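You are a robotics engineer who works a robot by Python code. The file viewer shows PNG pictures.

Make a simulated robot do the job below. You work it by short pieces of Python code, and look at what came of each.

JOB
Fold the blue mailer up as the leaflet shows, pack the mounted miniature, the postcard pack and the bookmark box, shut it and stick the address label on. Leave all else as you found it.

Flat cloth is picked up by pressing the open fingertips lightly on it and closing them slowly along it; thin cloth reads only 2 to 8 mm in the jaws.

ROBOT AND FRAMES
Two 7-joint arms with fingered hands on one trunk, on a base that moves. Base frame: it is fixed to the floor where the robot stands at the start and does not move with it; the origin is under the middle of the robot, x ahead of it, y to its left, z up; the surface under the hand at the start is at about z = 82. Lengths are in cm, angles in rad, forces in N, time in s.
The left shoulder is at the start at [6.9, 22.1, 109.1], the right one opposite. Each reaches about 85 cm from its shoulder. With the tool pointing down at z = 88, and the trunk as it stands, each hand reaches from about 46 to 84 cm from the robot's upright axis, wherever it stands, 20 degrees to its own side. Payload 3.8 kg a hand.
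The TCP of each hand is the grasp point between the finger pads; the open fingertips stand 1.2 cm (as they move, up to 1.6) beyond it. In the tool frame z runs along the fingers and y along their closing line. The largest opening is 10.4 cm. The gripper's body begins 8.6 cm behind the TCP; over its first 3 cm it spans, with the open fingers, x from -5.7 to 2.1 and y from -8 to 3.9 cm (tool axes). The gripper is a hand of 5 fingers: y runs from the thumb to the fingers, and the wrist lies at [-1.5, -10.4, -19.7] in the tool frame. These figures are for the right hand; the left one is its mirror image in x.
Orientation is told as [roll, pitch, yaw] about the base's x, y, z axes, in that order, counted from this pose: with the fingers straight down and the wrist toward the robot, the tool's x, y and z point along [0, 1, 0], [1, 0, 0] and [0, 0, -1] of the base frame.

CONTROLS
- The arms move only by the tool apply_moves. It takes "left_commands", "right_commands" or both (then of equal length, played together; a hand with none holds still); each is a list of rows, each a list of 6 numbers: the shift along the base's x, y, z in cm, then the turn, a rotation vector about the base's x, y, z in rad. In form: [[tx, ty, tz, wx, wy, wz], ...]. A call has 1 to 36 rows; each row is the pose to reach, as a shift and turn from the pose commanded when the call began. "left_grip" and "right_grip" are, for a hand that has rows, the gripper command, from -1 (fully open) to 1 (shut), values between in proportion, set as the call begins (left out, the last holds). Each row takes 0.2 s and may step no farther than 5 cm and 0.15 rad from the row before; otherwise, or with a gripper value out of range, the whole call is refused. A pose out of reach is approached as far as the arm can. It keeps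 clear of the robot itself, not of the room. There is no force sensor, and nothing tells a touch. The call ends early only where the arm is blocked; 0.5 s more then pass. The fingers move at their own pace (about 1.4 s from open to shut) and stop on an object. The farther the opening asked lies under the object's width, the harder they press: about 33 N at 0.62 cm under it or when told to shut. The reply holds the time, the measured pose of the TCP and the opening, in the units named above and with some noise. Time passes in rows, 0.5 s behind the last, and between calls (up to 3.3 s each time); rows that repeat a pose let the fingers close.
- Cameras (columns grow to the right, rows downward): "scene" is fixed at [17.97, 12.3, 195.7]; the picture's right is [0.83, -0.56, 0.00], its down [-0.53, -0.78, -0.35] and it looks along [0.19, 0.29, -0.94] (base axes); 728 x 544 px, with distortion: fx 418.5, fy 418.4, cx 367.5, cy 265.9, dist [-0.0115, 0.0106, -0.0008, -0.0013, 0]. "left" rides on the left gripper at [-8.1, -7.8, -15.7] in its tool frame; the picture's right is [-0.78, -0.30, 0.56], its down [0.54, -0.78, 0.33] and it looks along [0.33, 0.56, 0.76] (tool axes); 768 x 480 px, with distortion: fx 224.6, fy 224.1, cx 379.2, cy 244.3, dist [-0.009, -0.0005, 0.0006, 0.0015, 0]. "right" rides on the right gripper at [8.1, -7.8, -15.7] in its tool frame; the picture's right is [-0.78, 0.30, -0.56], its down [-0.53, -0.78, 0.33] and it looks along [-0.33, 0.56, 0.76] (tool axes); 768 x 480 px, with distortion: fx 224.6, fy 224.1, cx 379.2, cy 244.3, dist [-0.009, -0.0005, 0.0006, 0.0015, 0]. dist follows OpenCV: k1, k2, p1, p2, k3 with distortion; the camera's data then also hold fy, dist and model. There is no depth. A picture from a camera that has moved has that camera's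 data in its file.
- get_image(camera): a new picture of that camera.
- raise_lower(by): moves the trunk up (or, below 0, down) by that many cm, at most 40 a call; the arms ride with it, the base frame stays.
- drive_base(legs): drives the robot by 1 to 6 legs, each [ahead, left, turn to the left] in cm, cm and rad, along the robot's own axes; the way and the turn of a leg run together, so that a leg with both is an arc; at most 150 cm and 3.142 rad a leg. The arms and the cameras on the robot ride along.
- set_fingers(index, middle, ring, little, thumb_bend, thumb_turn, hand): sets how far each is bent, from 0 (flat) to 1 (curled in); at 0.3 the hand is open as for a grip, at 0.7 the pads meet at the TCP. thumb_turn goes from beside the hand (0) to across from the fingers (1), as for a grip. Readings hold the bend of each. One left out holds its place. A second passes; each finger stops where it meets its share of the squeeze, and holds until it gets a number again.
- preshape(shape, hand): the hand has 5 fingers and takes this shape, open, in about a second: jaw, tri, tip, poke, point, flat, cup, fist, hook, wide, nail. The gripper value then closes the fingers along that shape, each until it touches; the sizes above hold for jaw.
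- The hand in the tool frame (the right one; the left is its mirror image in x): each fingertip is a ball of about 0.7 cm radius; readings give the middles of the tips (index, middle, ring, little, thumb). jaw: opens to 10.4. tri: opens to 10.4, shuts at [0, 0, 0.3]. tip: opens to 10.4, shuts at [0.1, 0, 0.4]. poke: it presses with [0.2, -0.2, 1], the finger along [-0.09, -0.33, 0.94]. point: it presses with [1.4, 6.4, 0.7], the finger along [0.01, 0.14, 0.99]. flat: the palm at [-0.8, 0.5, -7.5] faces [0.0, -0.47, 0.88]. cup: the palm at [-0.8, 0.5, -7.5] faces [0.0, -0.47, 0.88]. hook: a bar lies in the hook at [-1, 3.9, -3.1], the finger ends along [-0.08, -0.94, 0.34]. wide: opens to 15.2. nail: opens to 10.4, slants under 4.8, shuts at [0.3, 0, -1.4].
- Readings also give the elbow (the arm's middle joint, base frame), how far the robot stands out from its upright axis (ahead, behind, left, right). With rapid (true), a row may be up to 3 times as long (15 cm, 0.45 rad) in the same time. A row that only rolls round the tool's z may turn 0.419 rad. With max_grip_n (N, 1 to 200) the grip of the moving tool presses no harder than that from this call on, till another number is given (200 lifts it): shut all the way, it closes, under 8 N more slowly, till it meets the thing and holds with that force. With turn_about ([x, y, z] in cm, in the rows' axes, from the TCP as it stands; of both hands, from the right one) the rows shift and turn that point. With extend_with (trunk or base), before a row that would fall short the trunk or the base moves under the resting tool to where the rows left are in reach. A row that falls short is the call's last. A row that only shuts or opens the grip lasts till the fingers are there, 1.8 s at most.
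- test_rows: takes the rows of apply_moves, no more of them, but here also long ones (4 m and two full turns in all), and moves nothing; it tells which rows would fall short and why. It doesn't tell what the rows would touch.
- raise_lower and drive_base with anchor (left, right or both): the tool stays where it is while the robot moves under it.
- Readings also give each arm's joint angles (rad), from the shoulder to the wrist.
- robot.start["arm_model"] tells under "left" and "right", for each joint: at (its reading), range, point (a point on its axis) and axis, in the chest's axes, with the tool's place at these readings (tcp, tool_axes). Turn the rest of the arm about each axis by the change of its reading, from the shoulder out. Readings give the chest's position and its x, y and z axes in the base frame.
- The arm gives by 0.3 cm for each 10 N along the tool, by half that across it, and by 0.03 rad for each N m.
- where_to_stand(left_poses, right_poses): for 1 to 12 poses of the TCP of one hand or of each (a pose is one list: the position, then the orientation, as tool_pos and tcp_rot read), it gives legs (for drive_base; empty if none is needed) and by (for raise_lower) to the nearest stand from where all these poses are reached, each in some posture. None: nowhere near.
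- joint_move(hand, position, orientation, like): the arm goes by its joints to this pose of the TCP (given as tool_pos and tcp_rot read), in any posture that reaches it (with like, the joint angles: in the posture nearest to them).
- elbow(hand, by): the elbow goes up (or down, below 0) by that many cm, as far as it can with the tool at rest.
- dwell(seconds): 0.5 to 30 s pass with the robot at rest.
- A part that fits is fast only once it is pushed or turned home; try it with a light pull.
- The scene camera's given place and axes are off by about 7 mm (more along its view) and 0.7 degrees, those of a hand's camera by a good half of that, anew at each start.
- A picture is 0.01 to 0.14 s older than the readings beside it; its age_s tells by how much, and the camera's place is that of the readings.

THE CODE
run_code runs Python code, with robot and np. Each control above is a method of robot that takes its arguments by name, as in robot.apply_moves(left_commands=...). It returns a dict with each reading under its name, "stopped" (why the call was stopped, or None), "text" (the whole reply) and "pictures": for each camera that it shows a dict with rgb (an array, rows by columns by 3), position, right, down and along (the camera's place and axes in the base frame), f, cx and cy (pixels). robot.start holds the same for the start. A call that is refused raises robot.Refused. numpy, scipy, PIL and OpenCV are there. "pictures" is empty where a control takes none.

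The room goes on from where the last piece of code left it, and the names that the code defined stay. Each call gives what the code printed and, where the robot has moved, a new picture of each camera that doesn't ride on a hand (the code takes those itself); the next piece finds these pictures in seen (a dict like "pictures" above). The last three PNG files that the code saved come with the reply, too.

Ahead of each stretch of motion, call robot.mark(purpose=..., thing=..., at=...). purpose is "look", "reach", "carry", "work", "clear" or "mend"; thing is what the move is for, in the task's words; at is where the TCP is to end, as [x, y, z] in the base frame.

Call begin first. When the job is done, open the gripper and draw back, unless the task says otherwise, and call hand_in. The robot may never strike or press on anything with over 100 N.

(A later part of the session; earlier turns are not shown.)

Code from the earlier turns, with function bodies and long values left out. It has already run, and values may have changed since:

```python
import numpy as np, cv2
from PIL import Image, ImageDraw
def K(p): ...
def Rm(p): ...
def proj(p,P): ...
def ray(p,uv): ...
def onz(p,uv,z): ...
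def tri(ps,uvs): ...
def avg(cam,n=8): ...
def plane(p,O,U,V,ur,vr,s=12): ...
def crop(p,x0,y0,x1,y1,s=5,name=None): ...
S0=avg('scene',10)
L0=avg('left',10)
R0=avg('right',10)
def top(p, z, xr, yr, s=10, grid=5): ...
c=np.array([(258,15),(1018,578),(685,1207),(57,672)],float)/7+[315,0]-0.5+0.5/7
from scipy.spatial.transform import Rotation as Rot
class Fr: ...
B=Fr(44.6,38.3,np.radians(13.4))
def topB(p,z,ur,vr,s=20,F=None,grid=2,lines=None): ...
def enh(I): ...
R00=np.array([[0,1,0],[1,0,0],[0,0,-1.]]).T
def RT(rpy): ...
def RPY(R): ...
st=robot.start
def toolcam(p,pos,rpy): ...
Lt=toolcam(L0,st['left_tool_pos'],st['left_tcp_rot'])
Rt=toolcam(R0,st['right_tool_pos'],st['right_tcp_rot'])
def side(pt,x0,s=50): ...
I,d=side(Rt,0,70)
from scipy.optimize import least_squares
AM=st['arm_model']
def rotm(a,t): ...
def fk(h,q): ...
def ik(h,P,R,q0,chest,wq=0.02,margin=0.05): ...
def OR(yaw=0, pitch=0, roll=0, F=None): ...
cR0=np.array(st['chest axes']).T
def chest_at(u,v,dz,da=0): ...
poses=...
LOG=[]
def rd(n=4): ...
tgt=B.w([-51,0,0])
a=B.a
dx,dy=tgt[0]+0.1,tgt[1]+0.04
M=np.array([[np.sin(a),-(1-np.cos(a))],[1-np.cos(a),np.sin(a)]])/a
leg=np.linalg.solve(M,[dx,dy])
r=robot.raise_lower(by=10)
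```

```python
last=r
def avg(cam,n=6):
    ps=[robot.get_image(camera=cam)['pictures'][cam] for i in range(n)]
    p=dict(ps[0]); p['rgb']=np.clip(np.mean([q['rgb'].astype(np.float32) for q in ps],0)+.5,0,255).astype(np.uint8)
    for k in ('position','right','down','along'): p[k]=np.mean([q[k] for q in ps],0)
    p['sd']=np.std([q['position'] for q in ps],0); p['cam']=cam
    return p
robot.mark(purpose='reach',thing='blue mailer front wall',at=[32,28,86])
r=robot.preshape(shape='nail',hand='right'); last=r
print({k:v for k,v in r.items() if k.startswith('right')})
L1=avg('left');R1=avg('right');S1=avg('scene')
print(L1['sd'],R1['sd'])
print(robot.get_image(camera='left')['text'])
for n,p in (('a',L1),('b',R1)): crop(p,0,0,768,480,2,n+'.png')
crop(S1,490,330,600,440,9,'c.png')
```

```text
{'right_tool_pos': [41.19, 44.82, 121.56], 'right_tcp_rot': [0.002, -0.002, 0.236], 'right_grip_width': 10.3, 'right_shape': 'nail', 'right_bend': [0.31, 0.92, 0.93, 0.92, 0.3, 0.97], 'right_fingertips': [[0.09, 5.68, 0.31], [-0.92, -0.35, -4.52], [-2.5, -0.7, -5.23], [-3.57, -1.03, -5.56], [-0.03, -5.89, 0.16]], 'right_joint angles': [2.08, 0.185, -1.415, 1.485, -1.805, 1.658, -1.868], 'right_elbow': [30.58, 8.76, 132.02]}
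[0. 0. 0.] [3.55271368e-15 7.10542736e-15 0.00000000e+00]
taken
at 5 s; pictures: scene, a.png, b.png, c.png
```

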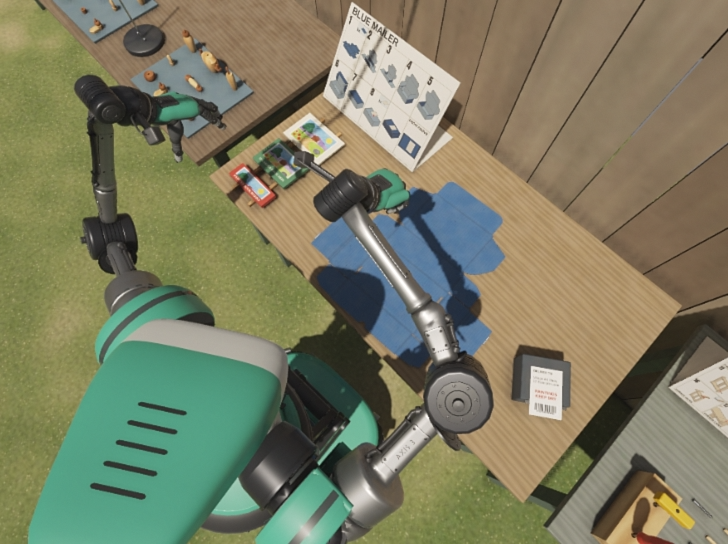

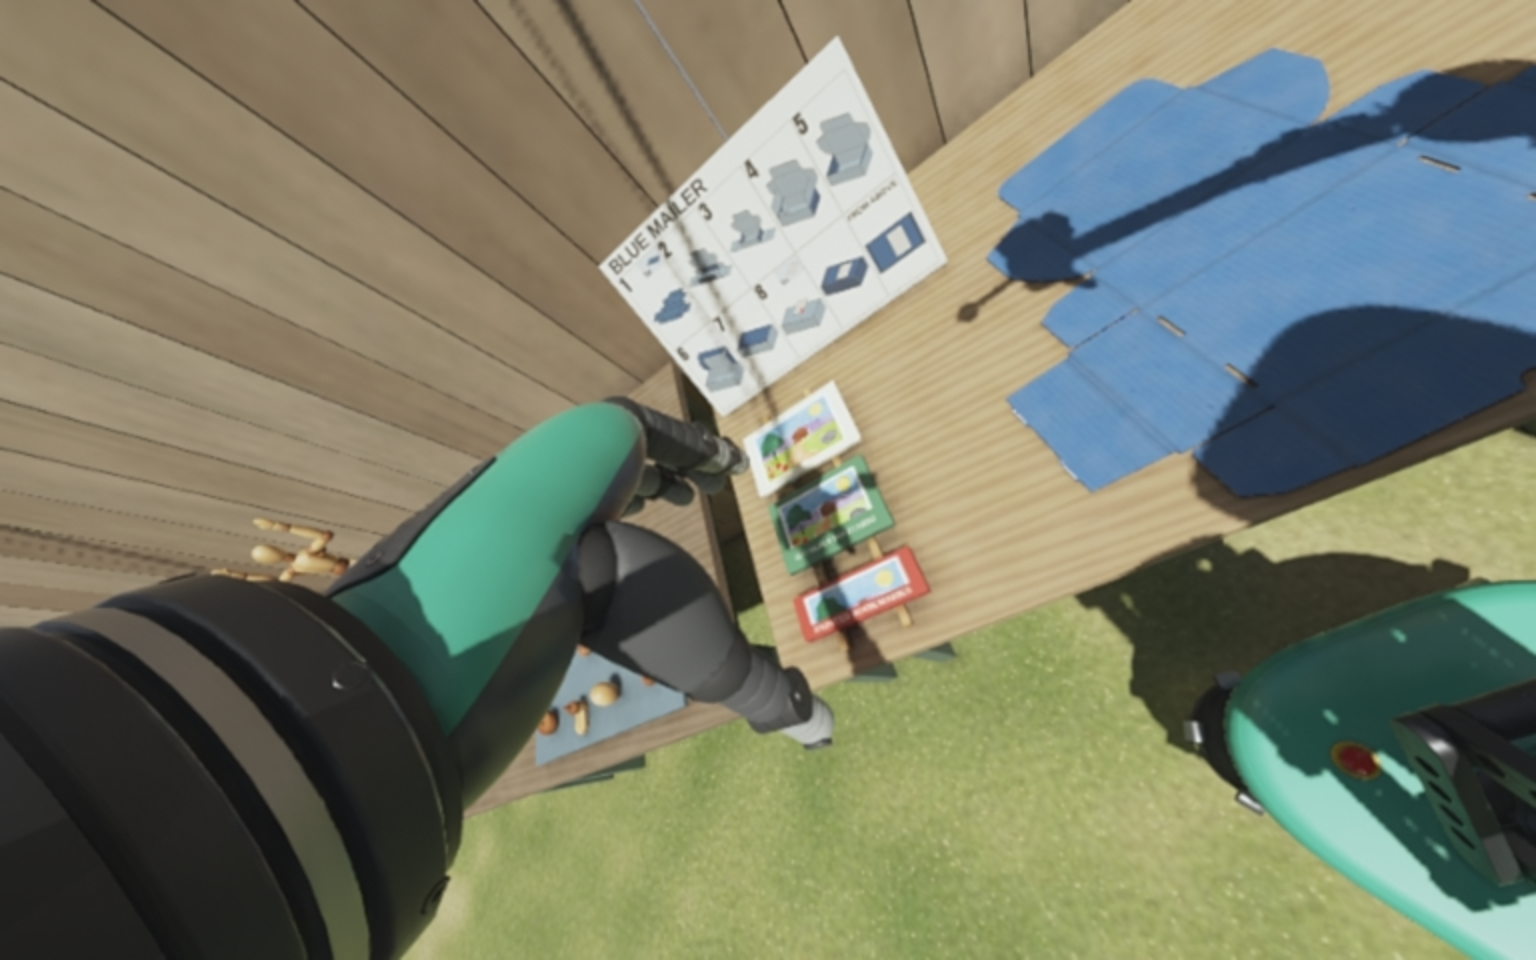

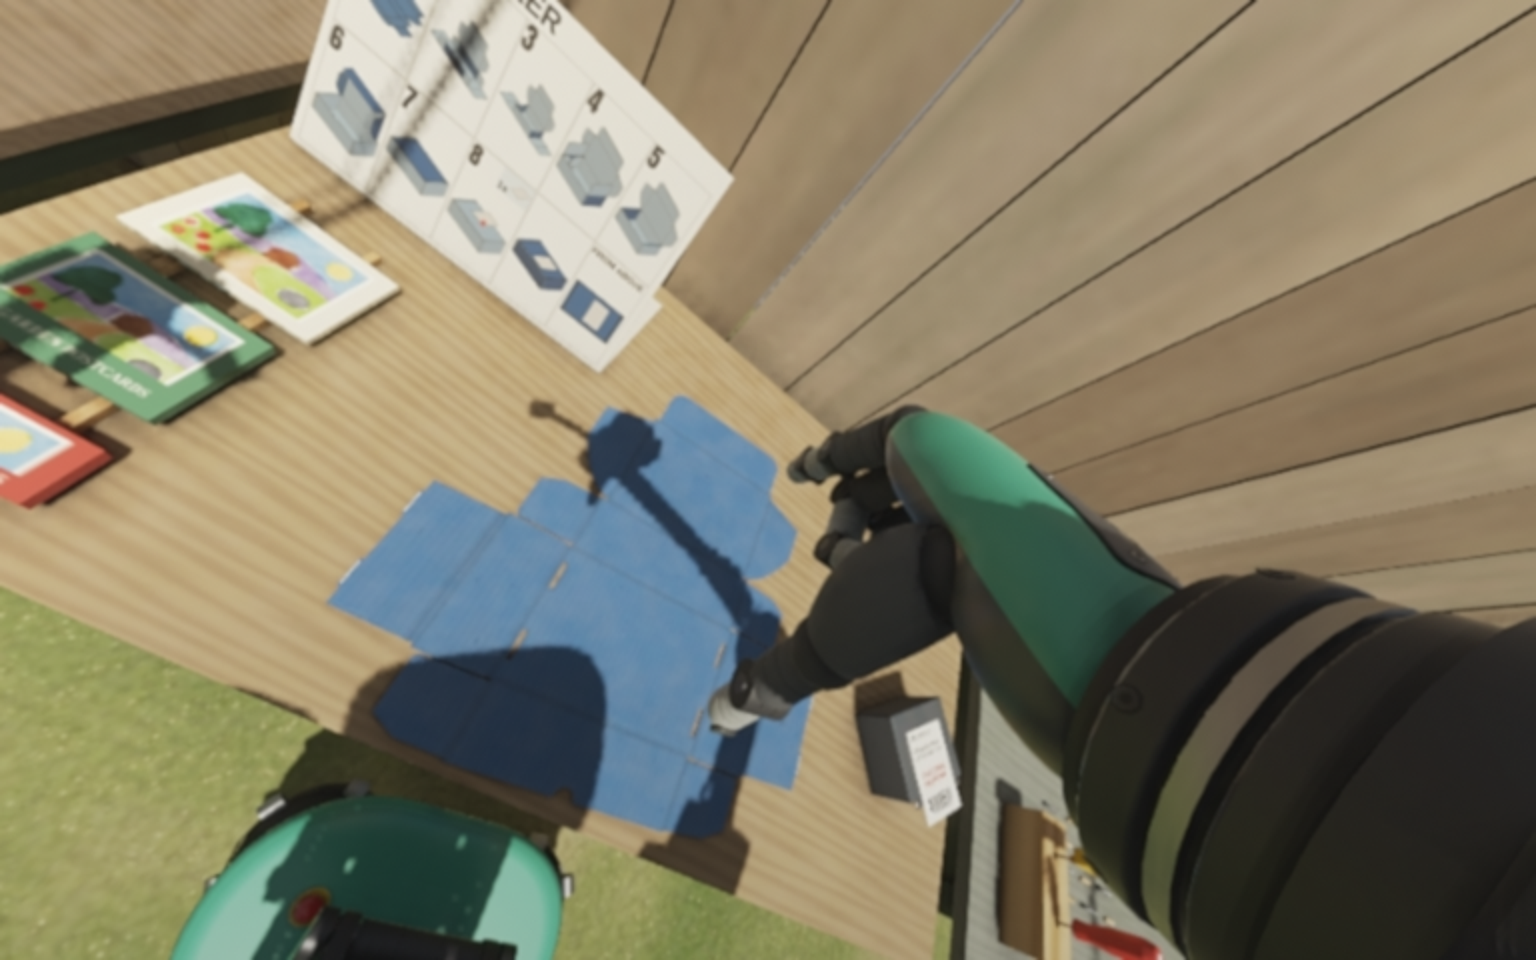

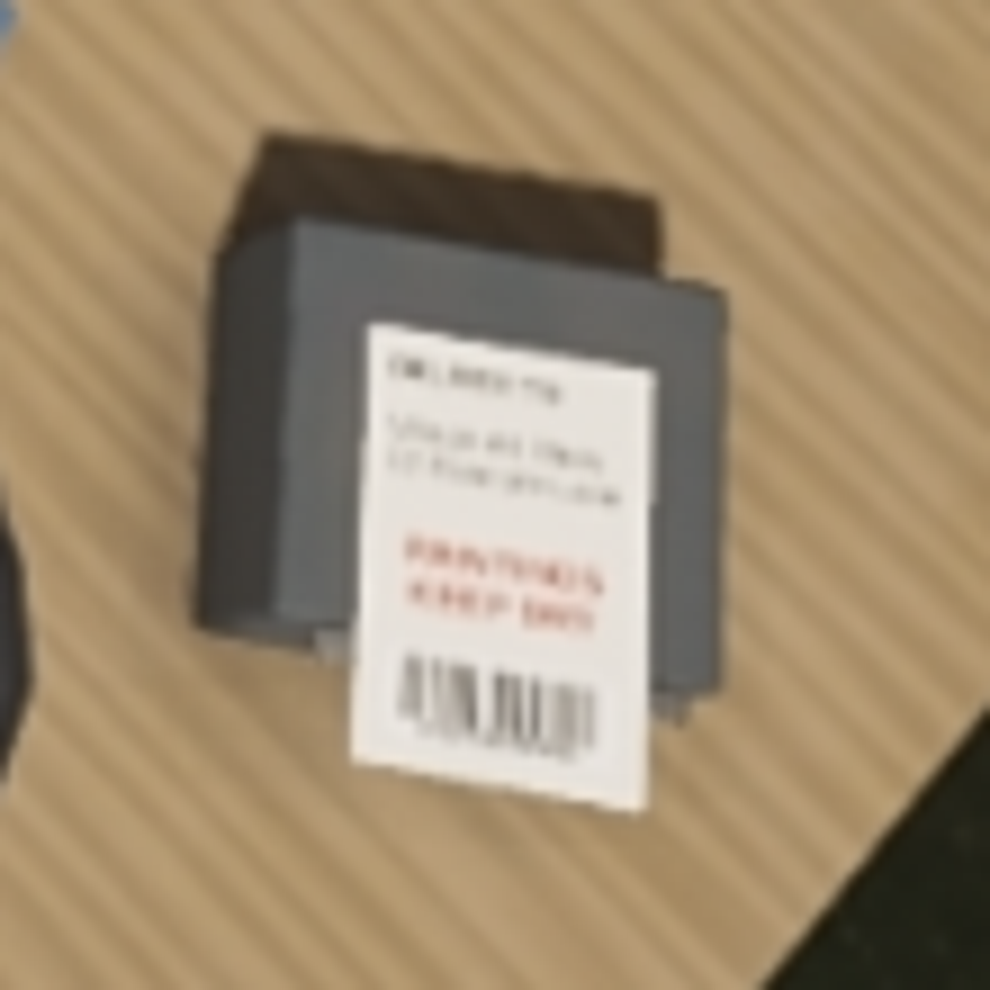

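```python
def mir(P,su=1,sv=1): return [(su*a,sv*b) for a,b in P]
a_,b_=7.85,12.05
PAN={}  # name: (parent, hinge point, hinge axis (positive = fold up), polygon)
PAN['base']=(None,None,None,[(-a_,-b_),(a_,-b_),(a_,b_),(-a_,b_)])
wall=[(a_,-11.85),(15.35,-11.85),(15.35,11.85),(a_,11.85)]
PAN['F']=('base',(-a_,0),(0,1),mir(wall,-1)); PAN['K']=('base',(a_,0),(0,-1),wall)
ear=[(8.2,11.85),(8.2,19.2),(13.55,19.2),(14.65,16.9),(15.1,11.85)]
for sn,sv in (('l',1),('r',-1)):
    PAN['Fe'+sn]=('F',(0,sv*11.85),(sv,0),mir(ear,-1,sv)); PAN['Ke'+sn]=('K',(0,sv*11.85),(sv,0),mir(ear,1,sv))
    PAN['O'+sn]=('base',(0,sv*b_),(sv,0),mir([(-a_,b_),(-a_,19.65),(a_,19.65),(a_,b_)],1,sv))
    PAN['S'+sn]=('O'+sn,(0,sv*19.65),(sv,0),mir([(-7.35,19.65),(-7.35,20.35),(7.35,20.35),(7.35,19.65)],1,sv))
    PAN['I'+sn]=('S'+sn,(0,sv*20.35),(sv,0),mir([(-7.35,20.35),(-7.35,27.6),(7.35,27.6),(7.35,20.35)],1,sv))
PAN['L']=('K',(15.35,0),(0,-1),[(15.35,-11.05),(30.6,-11.05),(30.6,11.05),(15.35,11.05)])
PAN['T']=('L',(30.6,0),(0,-1),[(30.6,-10.5),(36,-10.5),(37.05,-10.05),(37.5,-9),(37.5,9),(37.05,10.05),(36,10.5),(30.6,10.5)])
for sn,sv in (('l',1),('r',-1)):
    PAN['D'+sn]=('L',(0,sv*11.05),(sv,0),mir([(15.7,11.05),(16.3,13.0),(18.5,15.6),(21.7,17.6),(27.4,17.6),(29.8,11.05)],1,sv))
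TH=0.18
def ptf(name,ang):
    par,hp,ax,_=PAN[name]
    if par is None: return np.eye(3),np.zeros(3)
    R,t=ptf(par,ang); Ri=rotm([ax[0],ax[1],0],np.radians(ang.get(name,0))); p=np.array([hp[0],hp[1],TH/2])
    return R@Ri, R@(p-Ri@p)+t
def ppt(name,P,ang,z=TH/2):
    R,t=ptf(name,ang); P=np.atleast_2d(np.array(P,float))
    if P.shape[1]==2: P=np.c_[P,np.full(len(P),z)]
    return P@R.T+t
# outline segments for the flat fit
SEG=[]
for sv in (1,-1):
    for s in [((-15.35,2),(-15.35,11)),((-9,19.2),(-13,19.2)),((9,19.2),(13,19.2)),((-7.35,21),(-7.35,27)),((7.35,21),(7.35,27)),((-2.3,27.6),(2.3,27.6)),((22.3,17.6),(26.8,17.6)),((27.7,16.8),(29.4,12.1)),((31.5,10.5),(35.5,10.5)),((37.5,0),(37.5,8))]:
        SEG.append(np.array(mir(s,1,sv)))
def corr(p,c):
    # c: 3 shift (camera axes, cm), 3 rot (camera axes, rad)
    q=dict(p); R=Rm(p); q['position']=p['position']+np.array(c[:3])@R
    R2=Rot.from_rotvec(c[3:]).as_matrix().T@R
    q['right'],q['down'],q['along']=R2; return q
def blue(im):
    a=im.astype(np.float32)+8; return np.log(a[...,2]/a[...,0])
def samp(img,uv): return cv2.remap(img,uv[:,0].astype(np.float32).reshape(1,-1),uv[:,1].astype(np.float32).reshape(1,-1),cv2.INTER_LINEAR,borderValue=float('nan'))[0]
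def find_edges(p,F,segs,w=5,zz=TH):
    im=p['rgb'].astype(np.float32); bl=blue(p['rgb']); df=im[...,2]-im[...,0]; obs=[]
    for s in segs:
        n=max(2,int(np.linalg.norm(s[1]-s[0])/0.8))
        for t in np.linspace(0,1,n):
            P=np.r_[s[0]+(s[1]-s[0])*t,zz]; d=np.r_[(s[1]-s[0])/np.linalg.norm(s[1]-s[0]),0]
            q=proj(p,F.w([P,P+0.1*d])); tg=q[1]-q[0]
            if q[0,0]<8 or q[0,1]<8 or q[0,0]>im.shape[1]-8 or q[0,1]>im.shape[0]-8: continue
            tg/=np.linalg.norm(tg); nn=np.array([-tg[1],tg[0]])
            ss=np.arange(-w-3,w+3.01,0.25); pts=q[0]+ss[:,None]*nn
            b=samp(bl,pts); f=samp(df,pts)
            if np.isnan(b).any(): continue
            lo,hi=(b[:4].mean(),b[-4:].mean())
            if not(min(lo,hi)<-0.15 and max(lo,hi)>0.3): continue
            g=np.abs(np.gradient(cv2.GaussianBlur(f.reshape(1,-1),(0,0),2)[0])); i=np.argmax(g)
            if abs(ss[i])>w: continue
            sl=slice(max(0,i-8),i+9); s0=(g[sl]*ss[sl]).sum()/g[sl].sum()
            obs.append((P,q[0]+s0*nn,nn))
    return obs
L0['cam']='left';R0['cam']='right';S0['cam']='scene'
VIEWS=[L0,R0,S0,L1,R1,S1]
CC={'left':np.zeros(6),'right':np.zeros(6),'scene':np.zeros(6)}
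def bundle(VIEWS,x0=None,zprior=(82,0.5)):
    nv=len(VIEWS)
    x=np.r_[CC['left'],CC['right'],CC['scene'],B.o[0],B.o[1],B.a,B.o[2],1.0,np.zeros(6*nv)]
    ix={'left':0,'right':6,'scene':12}
    def cam(x,i):
        p=VIEWS[i]; k=ix[p['cam']]; return corr(p,x[k:k+6]+(x[23+6*i:29+6*i] if k<12 else 0))
    for w in (7,4,3):
        F=Fr(*x[18:22]); OB=[find_edges(cam(x,i),F,[s*x[22] for s in SEG],w) for i in range(nv)]; sc=x[22]
        OB=[tuple(np.array(a) for a in zip(*o)) for o in OB]
        def res(x):
            F=Fr(*x[18:22]); out=[]
            for i,o in enumerate(OB):
                if len(o): out.append(((proj(cam(x,i),F.w(o[0]*[x[22]/sc,x[22]/sc,1]))-o[1])*o[2]).sum(1)/0.7)
            r=np.concatenate(out); r=np.sign(r)*np.sqrt(2*(np.sqrt(1+r*r)-1))
            return np.r_[r,x[0:12]/np.tile([.3,.3,.3,.006,.006,.006],2),x[12:18]/[.5,.5,.9,.01,.01,.01],(x[21]-zprior[0])/zprior[1],(x[22]-1)/.02,x[23:]/np.tile([.07,.07,.07,.002,.002,.002],nv)]
        s=least_squares(res,x,x_scale='jac'); x=s.x
        print(w,[len(o[0]) if len(o) else 0 for o in OB],s.cost)
    sd=np.sqrt(np.diag(np.linalg.inv(s.jac.T@s.jac)))
    np.set_printoptions(precision=3,suppress=True,linewidth=150)
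    print(x[:18].reshape(3,6)); print(x[18:23],sd[18:23]); print(sd[:18].reshape(3,6))
    return x
x=bundle(VIEWS)
```

```text
7 [116, 85, 108, 96, 123, 106] 98.5196786846792
4 [116, 90, 103, 97, 124, 108] 42.6689532256902
3 [117, 90, 104, 97, 124, 110] 43.217438450596504
[[ 0.015 -0.263  0.268  0.004  0.008 -0.005]
 [-0.126 -0.04  -0.355  0.001  0.002  0.007]
 [-0.252  0.181  0.416  0.005 -0.004  0.005]]
[44.916 38.098  0.238 81.943  1.001] [0.226 0.221 0.003 0.237 0.003]
[[0.21  0.214 0.201 0.002 0.002 0.002]
 [0.215 0.217 0.198 0.002 0.002 0.003]
 [0.344 0.369 0.303 0.003 0.003 0.003]]
at 5 s; pictures: none, as the robot has not moved
```

```python
CC={'left':x[0:6],'right':x[6:12],'scene':x[12:18]}
B=Fr(*x[18:22]); B0=Fr(*x[18:22])
def cc(p): return corr(p,CC[p['cam']])
def s9(u,v,x0,y0,s): return (x0+(u+.5)/s-.5,y0+(v+.5)/s-.5)
crop(R0,320,250,420,350,9,'a.png'); crop(R1,410,330,500,420,10,'b.png')
I=Image.new('RGB',(1500,1000)); I.paste(crop(R1,0,70,215,270,4),(0,0)); I.paste(crop(L1,360,180,480,335,5),(880,0)); I.save('c.png')
```

```text
at 5 s; pictures: a.png, b.png, c.png
```

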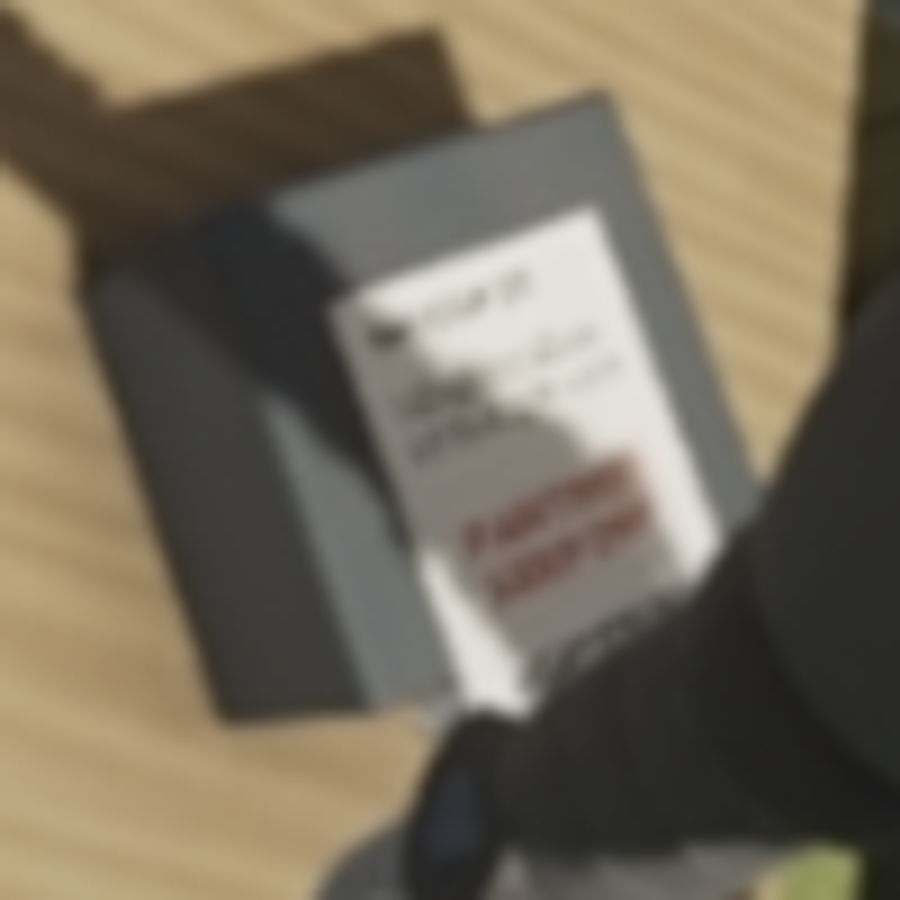

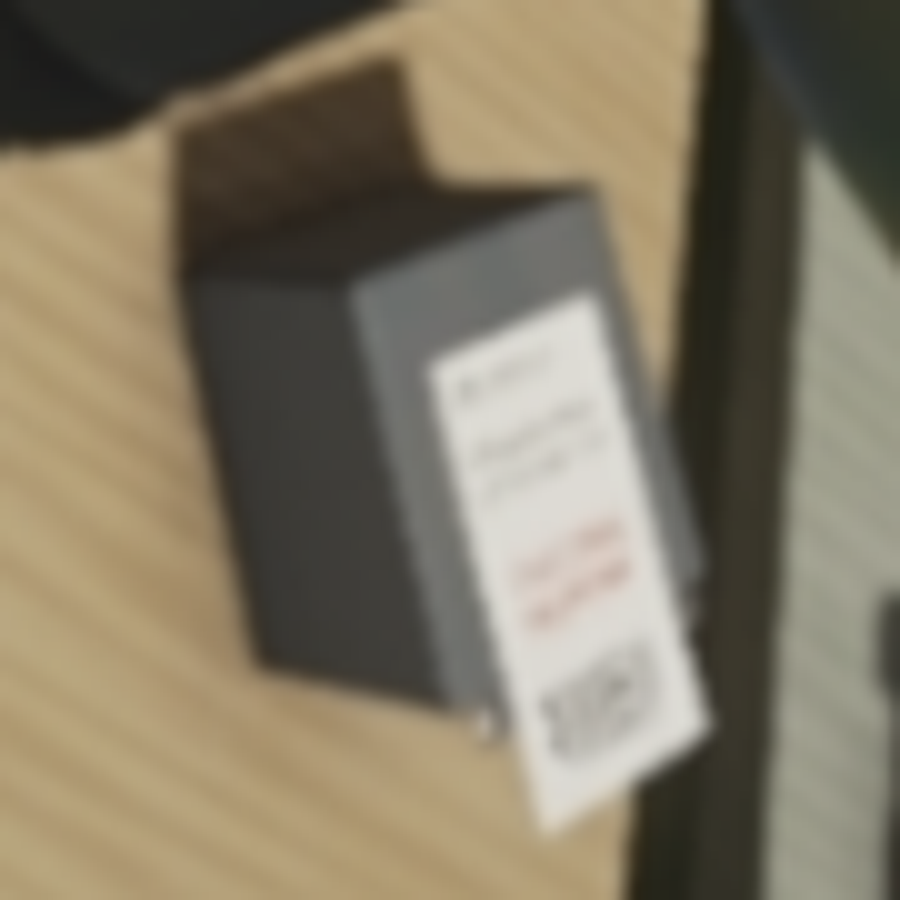

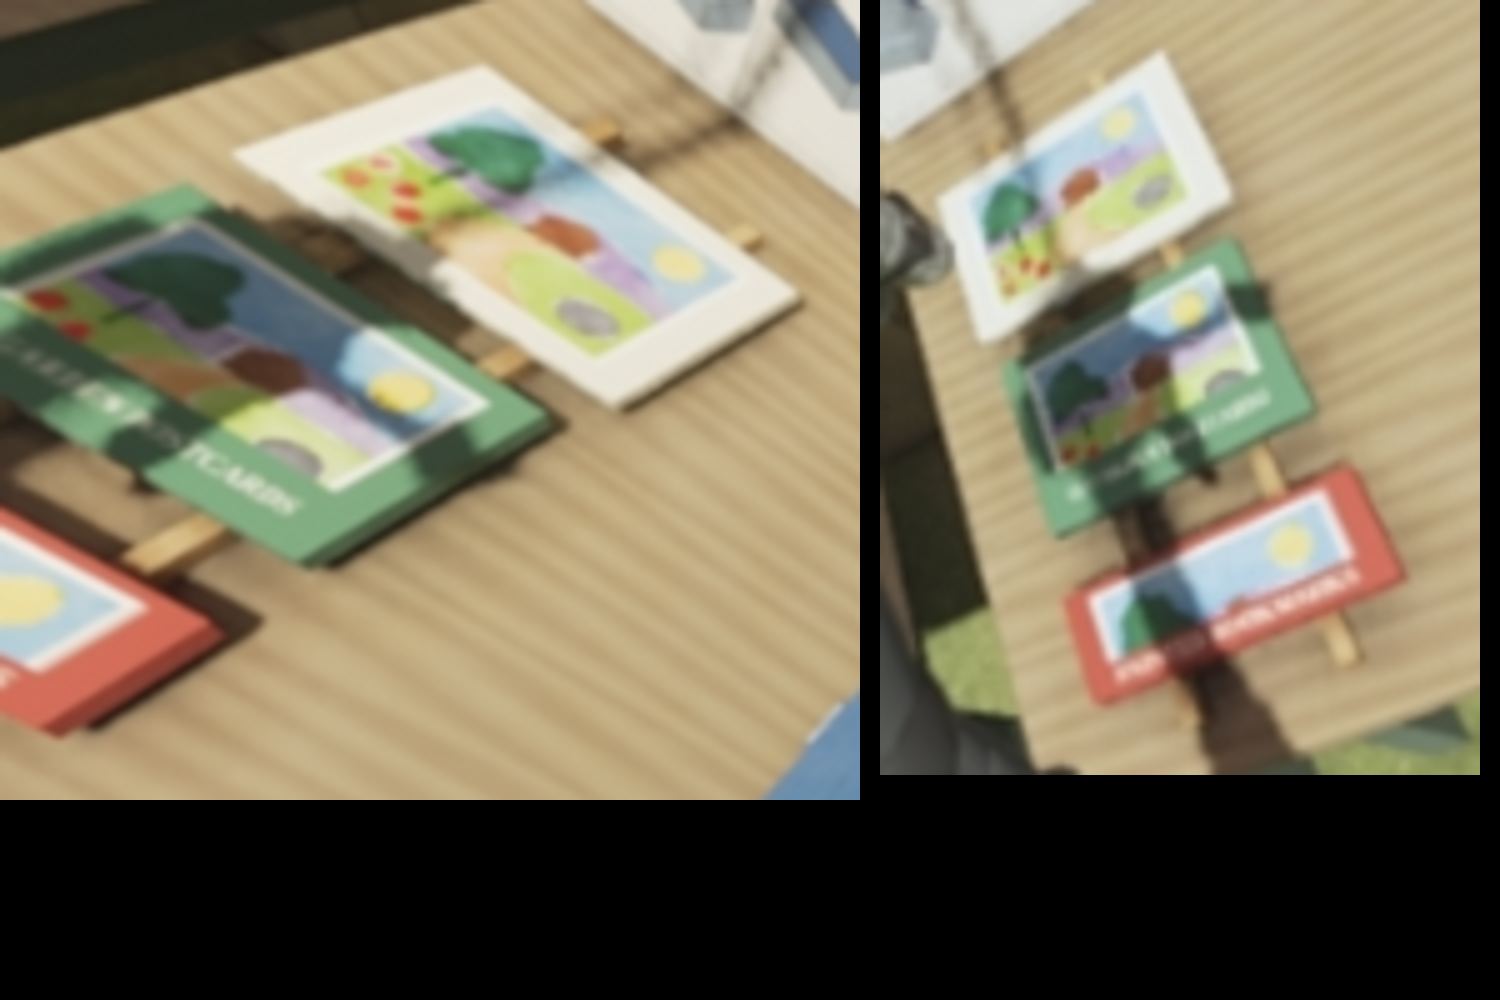

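```python
def T(name,*obs):
    X,e=tri([cc(o[0]) for o in obs],[o[1] for o in obs]); print(name,np.round(X,2),np.round(B.l(X),2),np.round(e,2)); return X
sS=lambda u,v:(S1,s9(u,v,490,330,9)); sR0=lambda u,v:(R0,s9(u,v,320,250,9)); sR1=lambda u,v:(R1,s9(u,v,410,330,10))
lab=[T('lab TL',sS(368,322),sR0(330,303),sR1(428,363)),T('lab TR',sS(657,371),sR0(595,205),sR1(593,290)),T('lab BR',sS(645,812),sR1(715,727)),T('lab BL',sS(351,762),sR1(545,838))]
blk=[T('blk TL',sS(295,220),sR1(350,285)),T('blk TR',sS(728,288),sR0(605,88),sR1(595,182)),T('blk BR',sS(722,692),sR1(708,575)),T('blk BL',sS(272,618),sR0(368,712),sR1(450,712))]
T('blk foot',sS(215,258),sR0(80,290),sR1(178,270));T('blk foot2',sS(192,628),sR0(220,725),sR1(255,665))
a=lambda u,v:(R1,s9(u,v,0,70,4)); b=lambda u,v:(L1,s9(u-880,v,360,180,5))
mini=[T('m FL',a(486,64),b(937,200)),T('m FR',a(802,297),b(1164,49)),T('m NR',a(617,405),b(1236,198)),T('m NL',a(231,153),b(982,343))]
post=[T('p FL',a(186,182),b(1001,366)),T('p FR',a(549,412),b(1233,233)),T('p NR',a(303,562),b(1316,410))]
book=[T('b FR',a(222,625),b(1351,462)),T('b NR',a(50,730),b(1407,578))]
print(B.l(onz(cc(L1),[b(1063,598)[1],b(1102,706)[1]],book[0][2])),B.l(onz(cc(L1),[b(1058,538)[1]],post[0][2])))
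print('leaflet',B.l(onz(cc(S0),c[2:],81.95)))
print('table',B.l(onz(cc(S0),[(209.5,175.5),(523,501.5),(681,305.5)],81.95)))
```

```text
lab TL [58.19  0.77 89.3 ] [  4.11 -39.41   7.35] [0.03 0.07 0.1 ]
lab TR [63.82 -4.71 89.32] [  8.29 -46.05   7.38] [0.02 0.1  0.11]
lab BR [ 55.64 -12.82  89.67] [ -1.57 -52.01   7.73] [0.15 0.15]
lab BL [50.12 -7.57 89.32] [ -5.7  -45.61   7.37] [0.08 0.08]
blk TL [58.52  4.01 89.02] [  5.19 -36.33   7.08] [0.05 0.05]
blk TR [67.13 -4.24 88.88] [ 11.62 -46.38   6.94] [0.06 0.13 0.07]
blk BR [ 59.42 -11.86  89.36] [  2.34 -51.97   7.41] [0.04 0.04]
blk BL [51.03 -3.63 88.83] [ -3.88 -42.     6.89] [0.15 0.11 0.22]
blk foot [58.5   3.98 82.16] [  5.17 -36.36   0.22] [0.11 0.12 0.23]
blk foot2 [51.07 -3.6  81.85] [ -3.83 -41.98  -0.09] [0.1  0.11 0.19]
m FL [ 55.97 103.34  83.48] [26.11 60.8   1.54] [0.04 0.04]
m FR [58.66 86.02 83.66] [24.64 43.34  1.71] [0.09 0.09]
m NR [47.27 84.3  83.33] [13.17 44.35  1.38] [0.08 0.08]
m NL [ 44.28 100.99  83.89] [14.19 61.28  1.95] [0.01 0.01]
p FL [42.04 99.59 84.46] [11.68 60.44  2.52] [0.02 0.02]
p FR [44.7  84.67 84.24] [10.75 45.31  2.3 ] [0.05 0.05]
p NR [34.02 83.03 83.68] [-0.01 46.24  1.74] [0.07 0.07]
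b FR [30.83 81.94 84.02] [-3.37 45.92  2.08] [0.05 0.05]
b NR [25.28 81.13 83.69] [-8.95 46.45  1.74] [0.09 0.09]
[[-2.19  62.116  2.082]
 [-7.966 62.199  2.082]] [[ 0.635 60.975  2.52 ]]
leaflet [[31.627 20.942  0.007]
 [34.593 63.274  0.007]]
table [[-12.021  67.759   0.007]
 [-21.212 -57.752   0.007]
 [ 48.387 -62.874   0.007]]
at 5 s; pictures: none, as the robot has not moved
```

```python
from scipy.spatial.transform import Slerp
from scipy.interpolate import PchipInterpolator
CMD={}
def meas(h,r=None):
    r=r or last; return np.array(r[h+'_tool_pos'],float),RT(r[h+'_tcp_rot'])
def sync(*hs):
    for h in hs or ('left','right'): CMD[h]=meas(h)
sync()
def rv(Ra,Rb): return Rot.from_matrix(Rb@Ra.T).as_rotvec()
def dense(start,wps,n=30):
    Ps=[start[0]]+[np.array(w[0],float) for w in wps]; Rs=[start[1]]+[w[1] for w in wps]
    out=[]
    for i in range(len(wps)):
        d=rv(Rs[i],Rs[i+1])
        for t in np.arange(n)/n: out.append((Ps[i]+(Ps[i+1]-Ps[i])*t,Rot.from_rotvec(d*t).as_matrix()@Rs[i]))
    out.append((Ps[-1],Rs[-1])); return out
def rows_for(paths,step=3.5,astep=0.13,smooth=0,n=30):
    # paths: hand -> list of waypoints (same count for both); returns hand -> list of absolute poses
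    D={h:dense(CMD[h],w,n) for h,w in paths.items()}
    N=len(next(iter(D.values())))
    if smooth:
        for h in D:
            P=np.array([d[0] for d in D[h]]); k=smooth
            Pp=np.r_[2*P[0]-P[k:0:-1],P,2*P[-1]-P[-2:-k-2:-1]]
            Ps=np.array([np.convolve(Pp[:,j],np.ones(2*k+1)/(2*k+1),'valid') for j in range(3)]).T
            D[h]=[(Ps[i],D[h][i][1]) for i in range(N)]
    stp=np.broadcast_to(np.array(step,float),((N-1)//n,))
    c=[0]
    for i in range(N-1):
        c.append(c[-1]+max(1e-6,max(max(np.linalg.norm(d[i+1][0]-d[i][0])/stp[i//n],np.linalg.norm(rv(d[i][1],d[i+1][1]))/astep) for d in D.values())))
    m=max(1,int(np.ceil(c[-1]-1e-3))); ts=np.interp(np.linspace(0,c[-1],m+1)[1:],c,np.arange(N))
    out={}
    for h,d in D.items():
        o=[]
        for t in ts:
            i=min(int(t),N-2);f=t-i
            o.append((d[i][0]+(d[i+1][0]-d[i][0])*f,Rot.from_rotvec(rv(d[i][1],d[i+1][1])*f).as_matrix()@d[i][1]))
        out[h]=o
    return out
def rel(h,poses): return [[float(v) for v in np.r_[p-CMD[h][0],rv(CMD[h][1],R)]] for p,R in poses]
def ypr(R,F=None):
    F=F or B; e=Rot.from_matrix(F.R.T@R@R00.T).as_euler('ZYX',degrees=True); return np.array([e[0],-e[1],e[2]])
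def tips(h,r=None):
    r=r or last; p,R=meas(h,r); return np.array(r[h+'_fingertips'])@R.T+p
def show(hs=('left','right')):
    for h in hs:
        p,R=meas(h); t=B.l(tips(h))
        print(f"{h}: tcp {np.round(B.l(p),2)} ypr {np.round(ypr(R),1)} dev {np.round(B.R.T@(p-CMD[h][0]),2)} {np.round(B.R.T@rv(CMD[h][1],R),3)} w {last[h+'_grip_width']} idx {np.round(t[0],2)} mid {np.round(t[1],2)} thumb {np.round(t[4],2)}\n   bend {last[h+'_bend']} q {last[h+'_joint angles']} elbow {np.round(B.l(last[h+'_elbow']),0)}")
def play(rows,test=False,hold=0,**kw):
    global last
    if hold: rows={h:r+[r[-1]]*hold for h,r in rows.items()}
    m=len(next(iter(rows.values())))
    if test:
        r=robot.test_rows(**{h+'_commands':rel(h,rows[h][:36]) for h in rows}); print(m,'rows:',r['text']); return r
    for i in range(0,m,36):
        r=robot.apply_moves(**{h+'_commands':rel(h,rows[h][i:i+36]) for h in rows},**kw); last=r; LOG.append(r)
        for h in rows: CMD[h]=rows[h][i:i+36][-1]
        if r['stopped']:
            print('STOPPED',r['stopped']); print(r['text'][:1500]); return r
    extra=[l for l in r['text'].split('\n') if not any(l.startswith(k) for k in ('left_','right_','time_s','trunk travel','robot x','stands out','chest '))]
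    if extra: print(extra)
    return r
def go(L=None,R=None,step=3.5,astep=0.13,smooth=0,**kw):
    paths={}
    if L: paths['left']=[(B.w(p),o) for p,o in L]
    if R: paths['right']=[(B.w(p),o) for p,o in R]
    return play(rows_for(paths,step,astep,smooth),**kw)
def mark(purpose,thing,P): robot.mark(purpose=purpose,thing=thing,at=[float(v) for v in B.w(P)])
def G(w): return float(np.clip(1-2*w/10.4,-1,1))
def at(P,o,tp): # TCP (box frame) so that tool point tp lies at P
    return np.array(P,float)-B.R.T@(o@np.array(tp,float)),o
show()
Lw=[([-8,25,22],OR(-45,0)),([0.5,7,5],OR(-80,0))]
Rw=[([-6,-6,22],OR(0,12)),([-14.5,-7,6],OR(0,25))]
go(Lw,Rw,test=True,smooth=10)
```

```text
left: tcp [-14.92  47.38  38.08] ypr [-0.3  0.   0.1] dev [0. 0. 0.] [0. 0. 0.] w 10.38 idx [-9.11 46.78 37.8 ] mid [-8.98 48.46 37.62] thumb [-20.86  47.43  37.82]
   bend [0.3, 0.3, 0.3, 0.3, 0.3, 0.97] q [0.407, 1.187, 0.661, 1.936, 1.319, -1.974, 0.124] elbow [-42.  50.  30.]
right: tcp [-2.04  7.41 39.62] ypr [-0.1  0.1  0.1] dev [0. 0. 0.] [0. 0. 0.] w 10.3 idx [ 3.64  7.49 39.32] mid [-2.4   6.48 44.13] thumb [-7.93  7.39 39.45]
   bend [0.31, 0.92, 0.93, 0.92, 0.3, 0.97] q [2.08, 0.185, -1.415, 1.485, -1.805, 1.658, -1.868] elbow [-21. -25.  50.]
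16 rows: every row is in reach
left fingertips at the last pose, as now bent (base frame): [[45.5, 39.5, 86.8], [47.1, 40.1, 86.7], [48.7, 40.7, 87.1], [49.9, 41.5, 89.0], [41.3, 50.4, 86.9]]
right fingertips at the last pose, as now bent (base frame): [[37.5, 29.2, 90.1], [30.4, 26.4, 91.9], [30.2, 24.7, 92.5], [30.1, 23.6, 92.6], [27.3, 26.6, 85.4]]
at 5 s; pictures: scene
```

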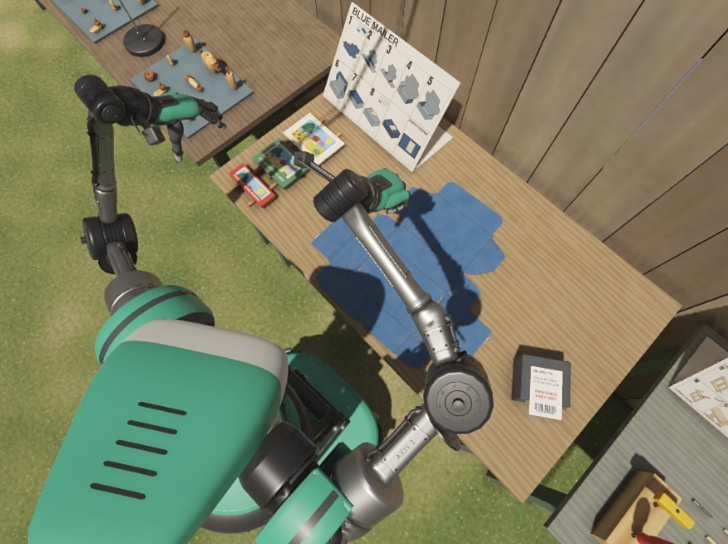

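```python
mark('reach','blue mailer front wall',[-14.5,-7,5])
Lw=[([-8,25,22],OR(-45,0)),([0.5,7,3],OR(-80,0))]
Rw=[([-6,-6,22],OR(0,12)),([-14.5,-7,5],OR(0,25))]
go(Lw,Rw,smooth=10,left_grip=G(1.2),right_grip=G(4.0)); show()
print(last['right_fingertips'],last['left_fingertips'])
def snap(n=4):
    global Lp,Rp,Sp
    Lp=avg('left',n);Rp=avg('right',n);Sp=avg('scene',n)
    for p in (Lp,Rp,Sp): p['rd']=last
    return Lp,Rp,Sp
def overlay(p,ang=None,F=None,s=2,box=None,tipsh=('left','right'),panels=None):
    F=F or B; q=cc(p); box=box or (0,0,p['rgb'].shape[1],p['rgb'].shape[0])
    I=crop(p,*box,s); d=ImageDraw.Draw(I)
    tf=lambda uv:[( (u-box[0]+.5)*s-.5,(v-box[1]+.5)*s-.5) for u,v in uv]
    if ang is not None:
        for k,(par,hp,ax,poly) in PAN.items():
            if panels and k not in panels: continue
            P=ppt(k,poly+[poly[0]],ang)
            for i in range(len(P)-1):
                uv=proj(q,F.w(np.linspace(P[i],P[i+1],8)))
                if uv.min()>-5e3: d.line(tf(uv),fill=(255,255,0),width=1)
    for h in tipsh:
        for X in tips(h,p['rd']):
            uv=proj(q,X); rr=0.7*q['f']/max(1,(X-q['position'])@q['along'])*s; (u,v),=tf(uv)
            if uv.min()>-5e3: d.ellipse([u-rr,v-rr,u+rr,v+rr],outline=(255,0,0))
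    return I
L2,R2,S2=snap()
overlay(L2,{}).save('a.png');overlay(R2,{}).save('b.png')
```

```text
["left joints allow a turn about the tool's z of: [1.396, -2.793]", "right joints allow a turn about the tool's z of: [5.236, 0.0]"]
left: tcp [0.6  7.25 3.19] ypr [-79.6  -0.1  -0.1] dev [0.1  0.25 0.19] [0.001 0.001 0.007] w 1.2 idx [0.21 5.85 2.8 ] mid [1.95 6.13 2.74] thumb [0.32 8.61 2.99]
   bend [0.65, 0.65, 0.65, 0.65, 0.65, 1.0] q [0.796, 0.469, -0.716, 1.449, 1.246, -1.311, -0.843] elbow [-28.  34.  19.]
right: tcp [-14.47  -7.09   4.96] ypr [ 0.  24.7  0. ] dev [ 0.03 -0.09 -0.04] [-0.     0.005  0.   ] w 4.12 idx [-12.69  -6.99   7.38] mid [-16.8   -8.01   9.02] thumb [-17.63  -6.94   5.26]
   bend [0.65, 0.93, 0.95, 0.96, 0.42, 1.0] q [1.932, 0.176, -2.557, 2.393, -2.861, 1.648, -0.527] elbow [-19. -25.  43.]
[[0.1, 2.63, -1.46], [-0.92, -0.42, -4.67], [-2.54, -0.69, -5.55], [-3.63, -0.77, -6.21], [0.15, -2.74, -1.59]] [[-0.63, 1.3, 0.39], [1.13, 1.34, 0.45], [2.67, 1.4, -0.07], [4.34, 1.49, -1.21], [-0.03, -1.39, 0.2]]
at 10 s; pictures: scene, a.png, b.png
```

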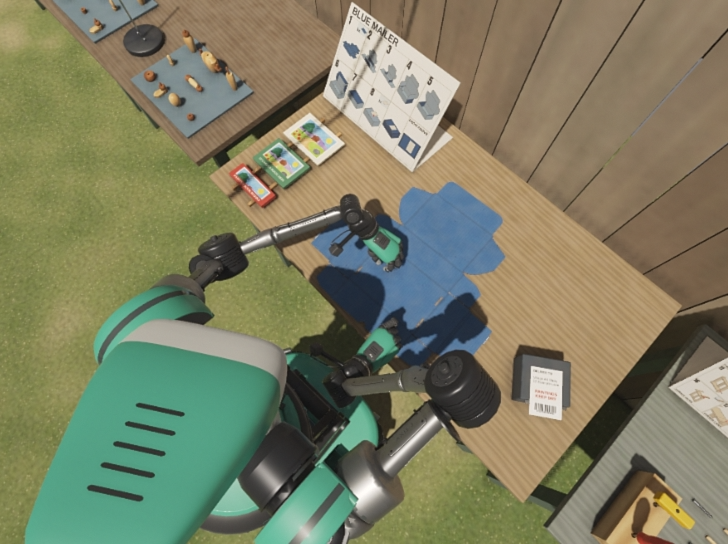

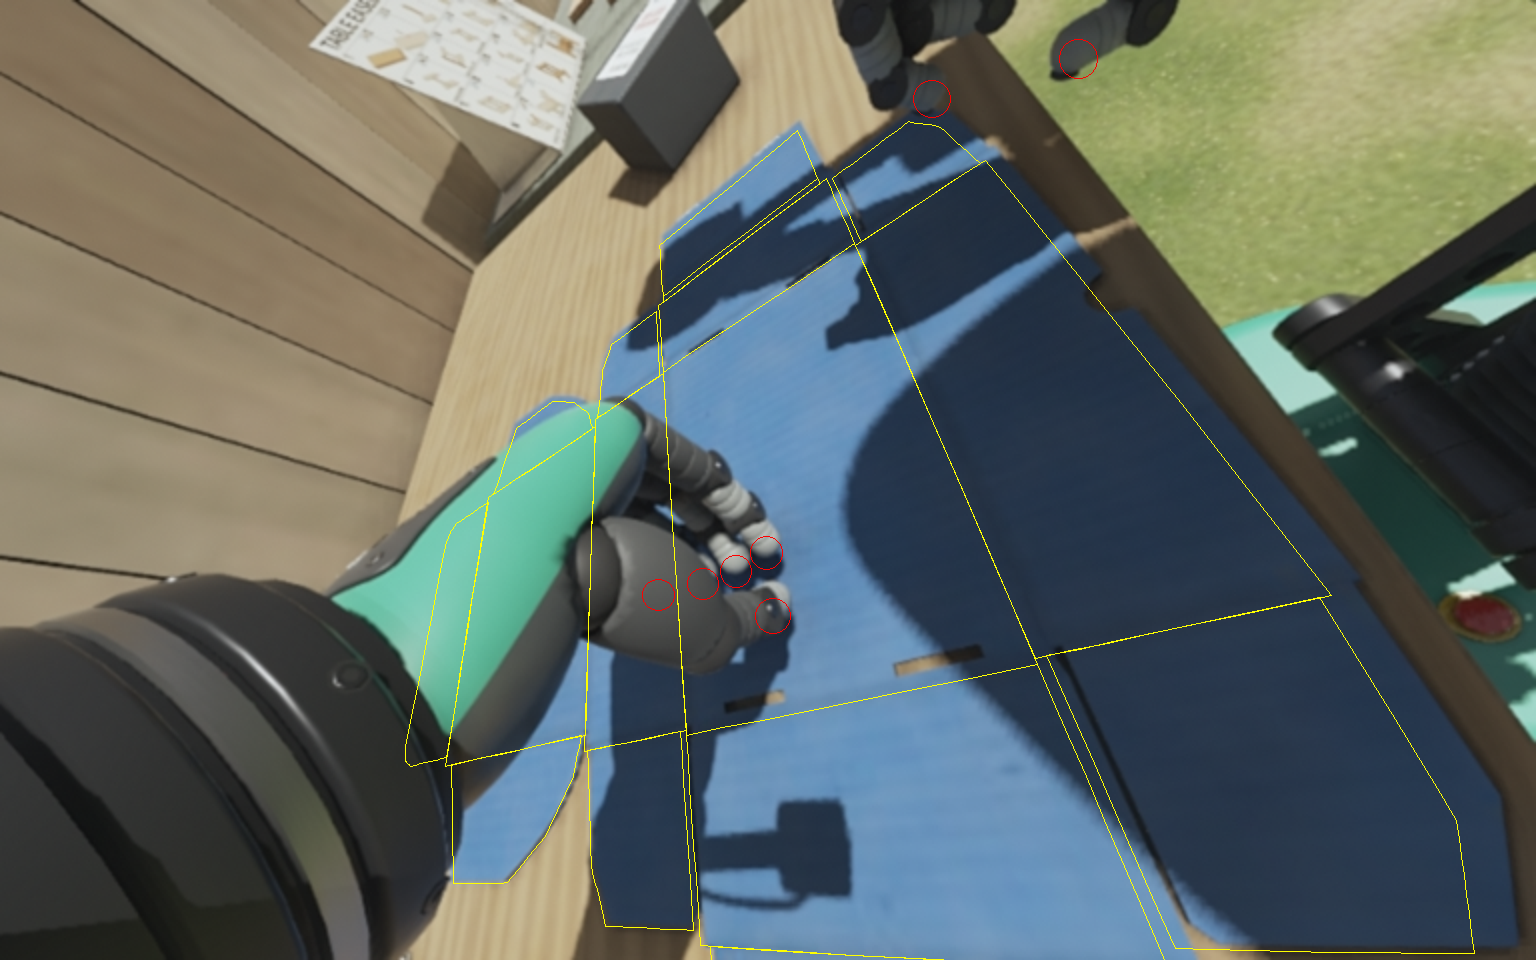

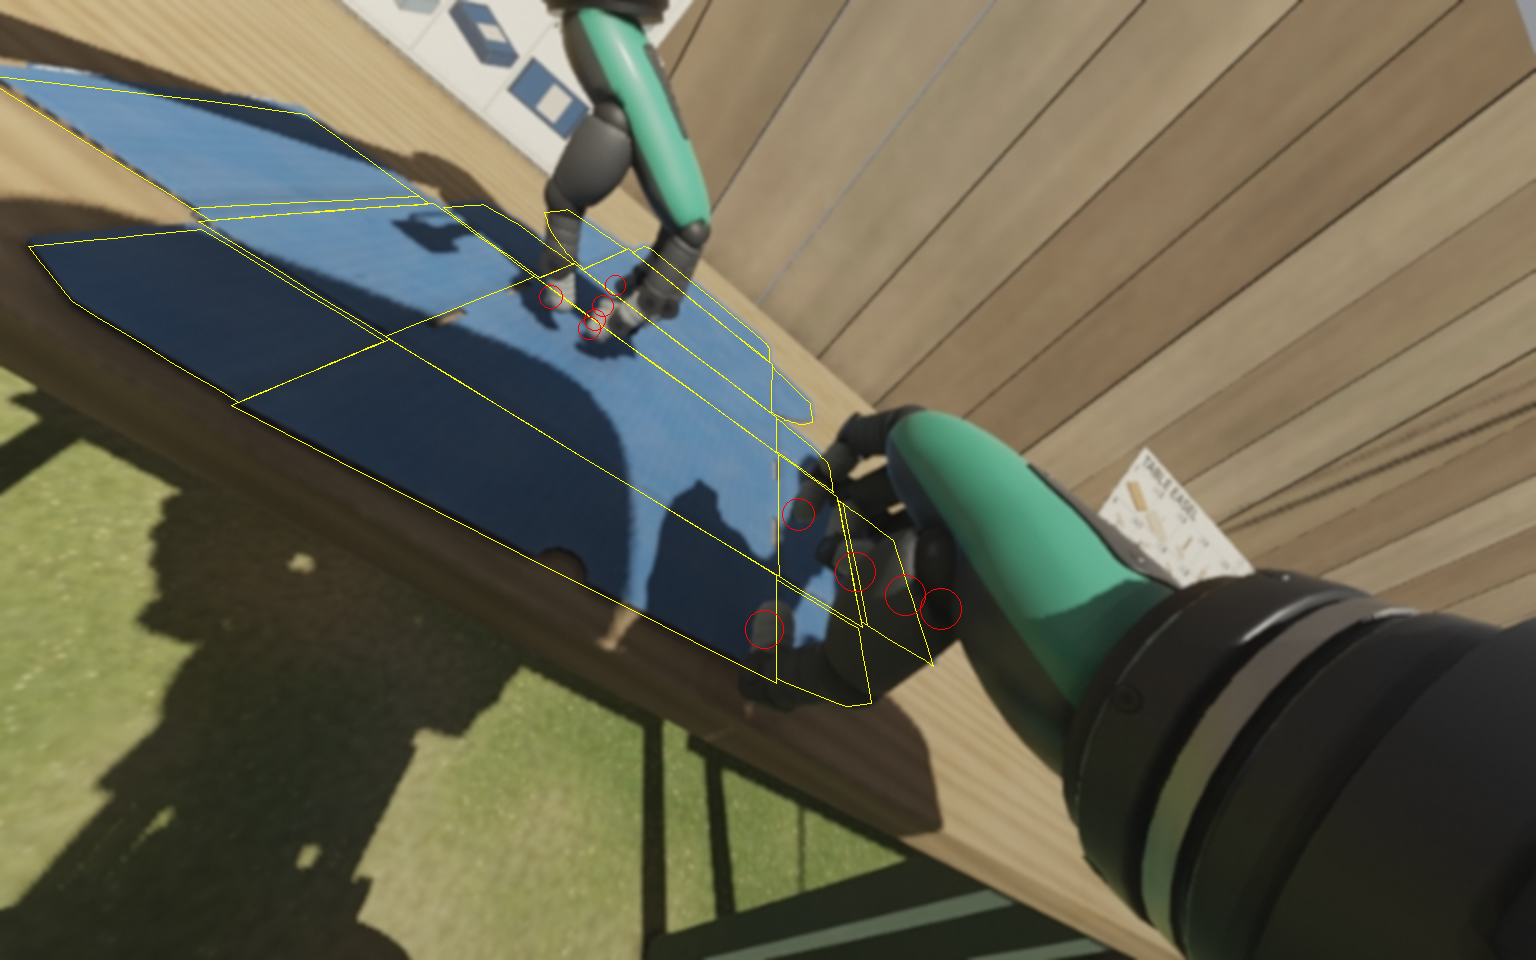

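```python
L2=avg('left',12);R2=avg('right',12);L2['rd']=R2['rd']=last
def gam(I,g=0.55): return Image.fromarray((255*(np.array(I)/255.)**g).astype(np.uint8))
gam(overlay(L2,None,s=8,box=(410,0,600,80))).save('a.png')
I=Image.new('RGB',(1500,1100)); I.paste(gam(overlay(R2,None,s=8,box=(350,230,440,365))),(0,0)); I.paste(overlay(L2,None,s=8,box=(340,240,420,330)),(760,0)); I.paste(overlay(R2,None,s=8,box=(255,130,345,178)),(760,720));I.save('b.png')
```

```text
at 10 s; pictures: a.png, b.png
```

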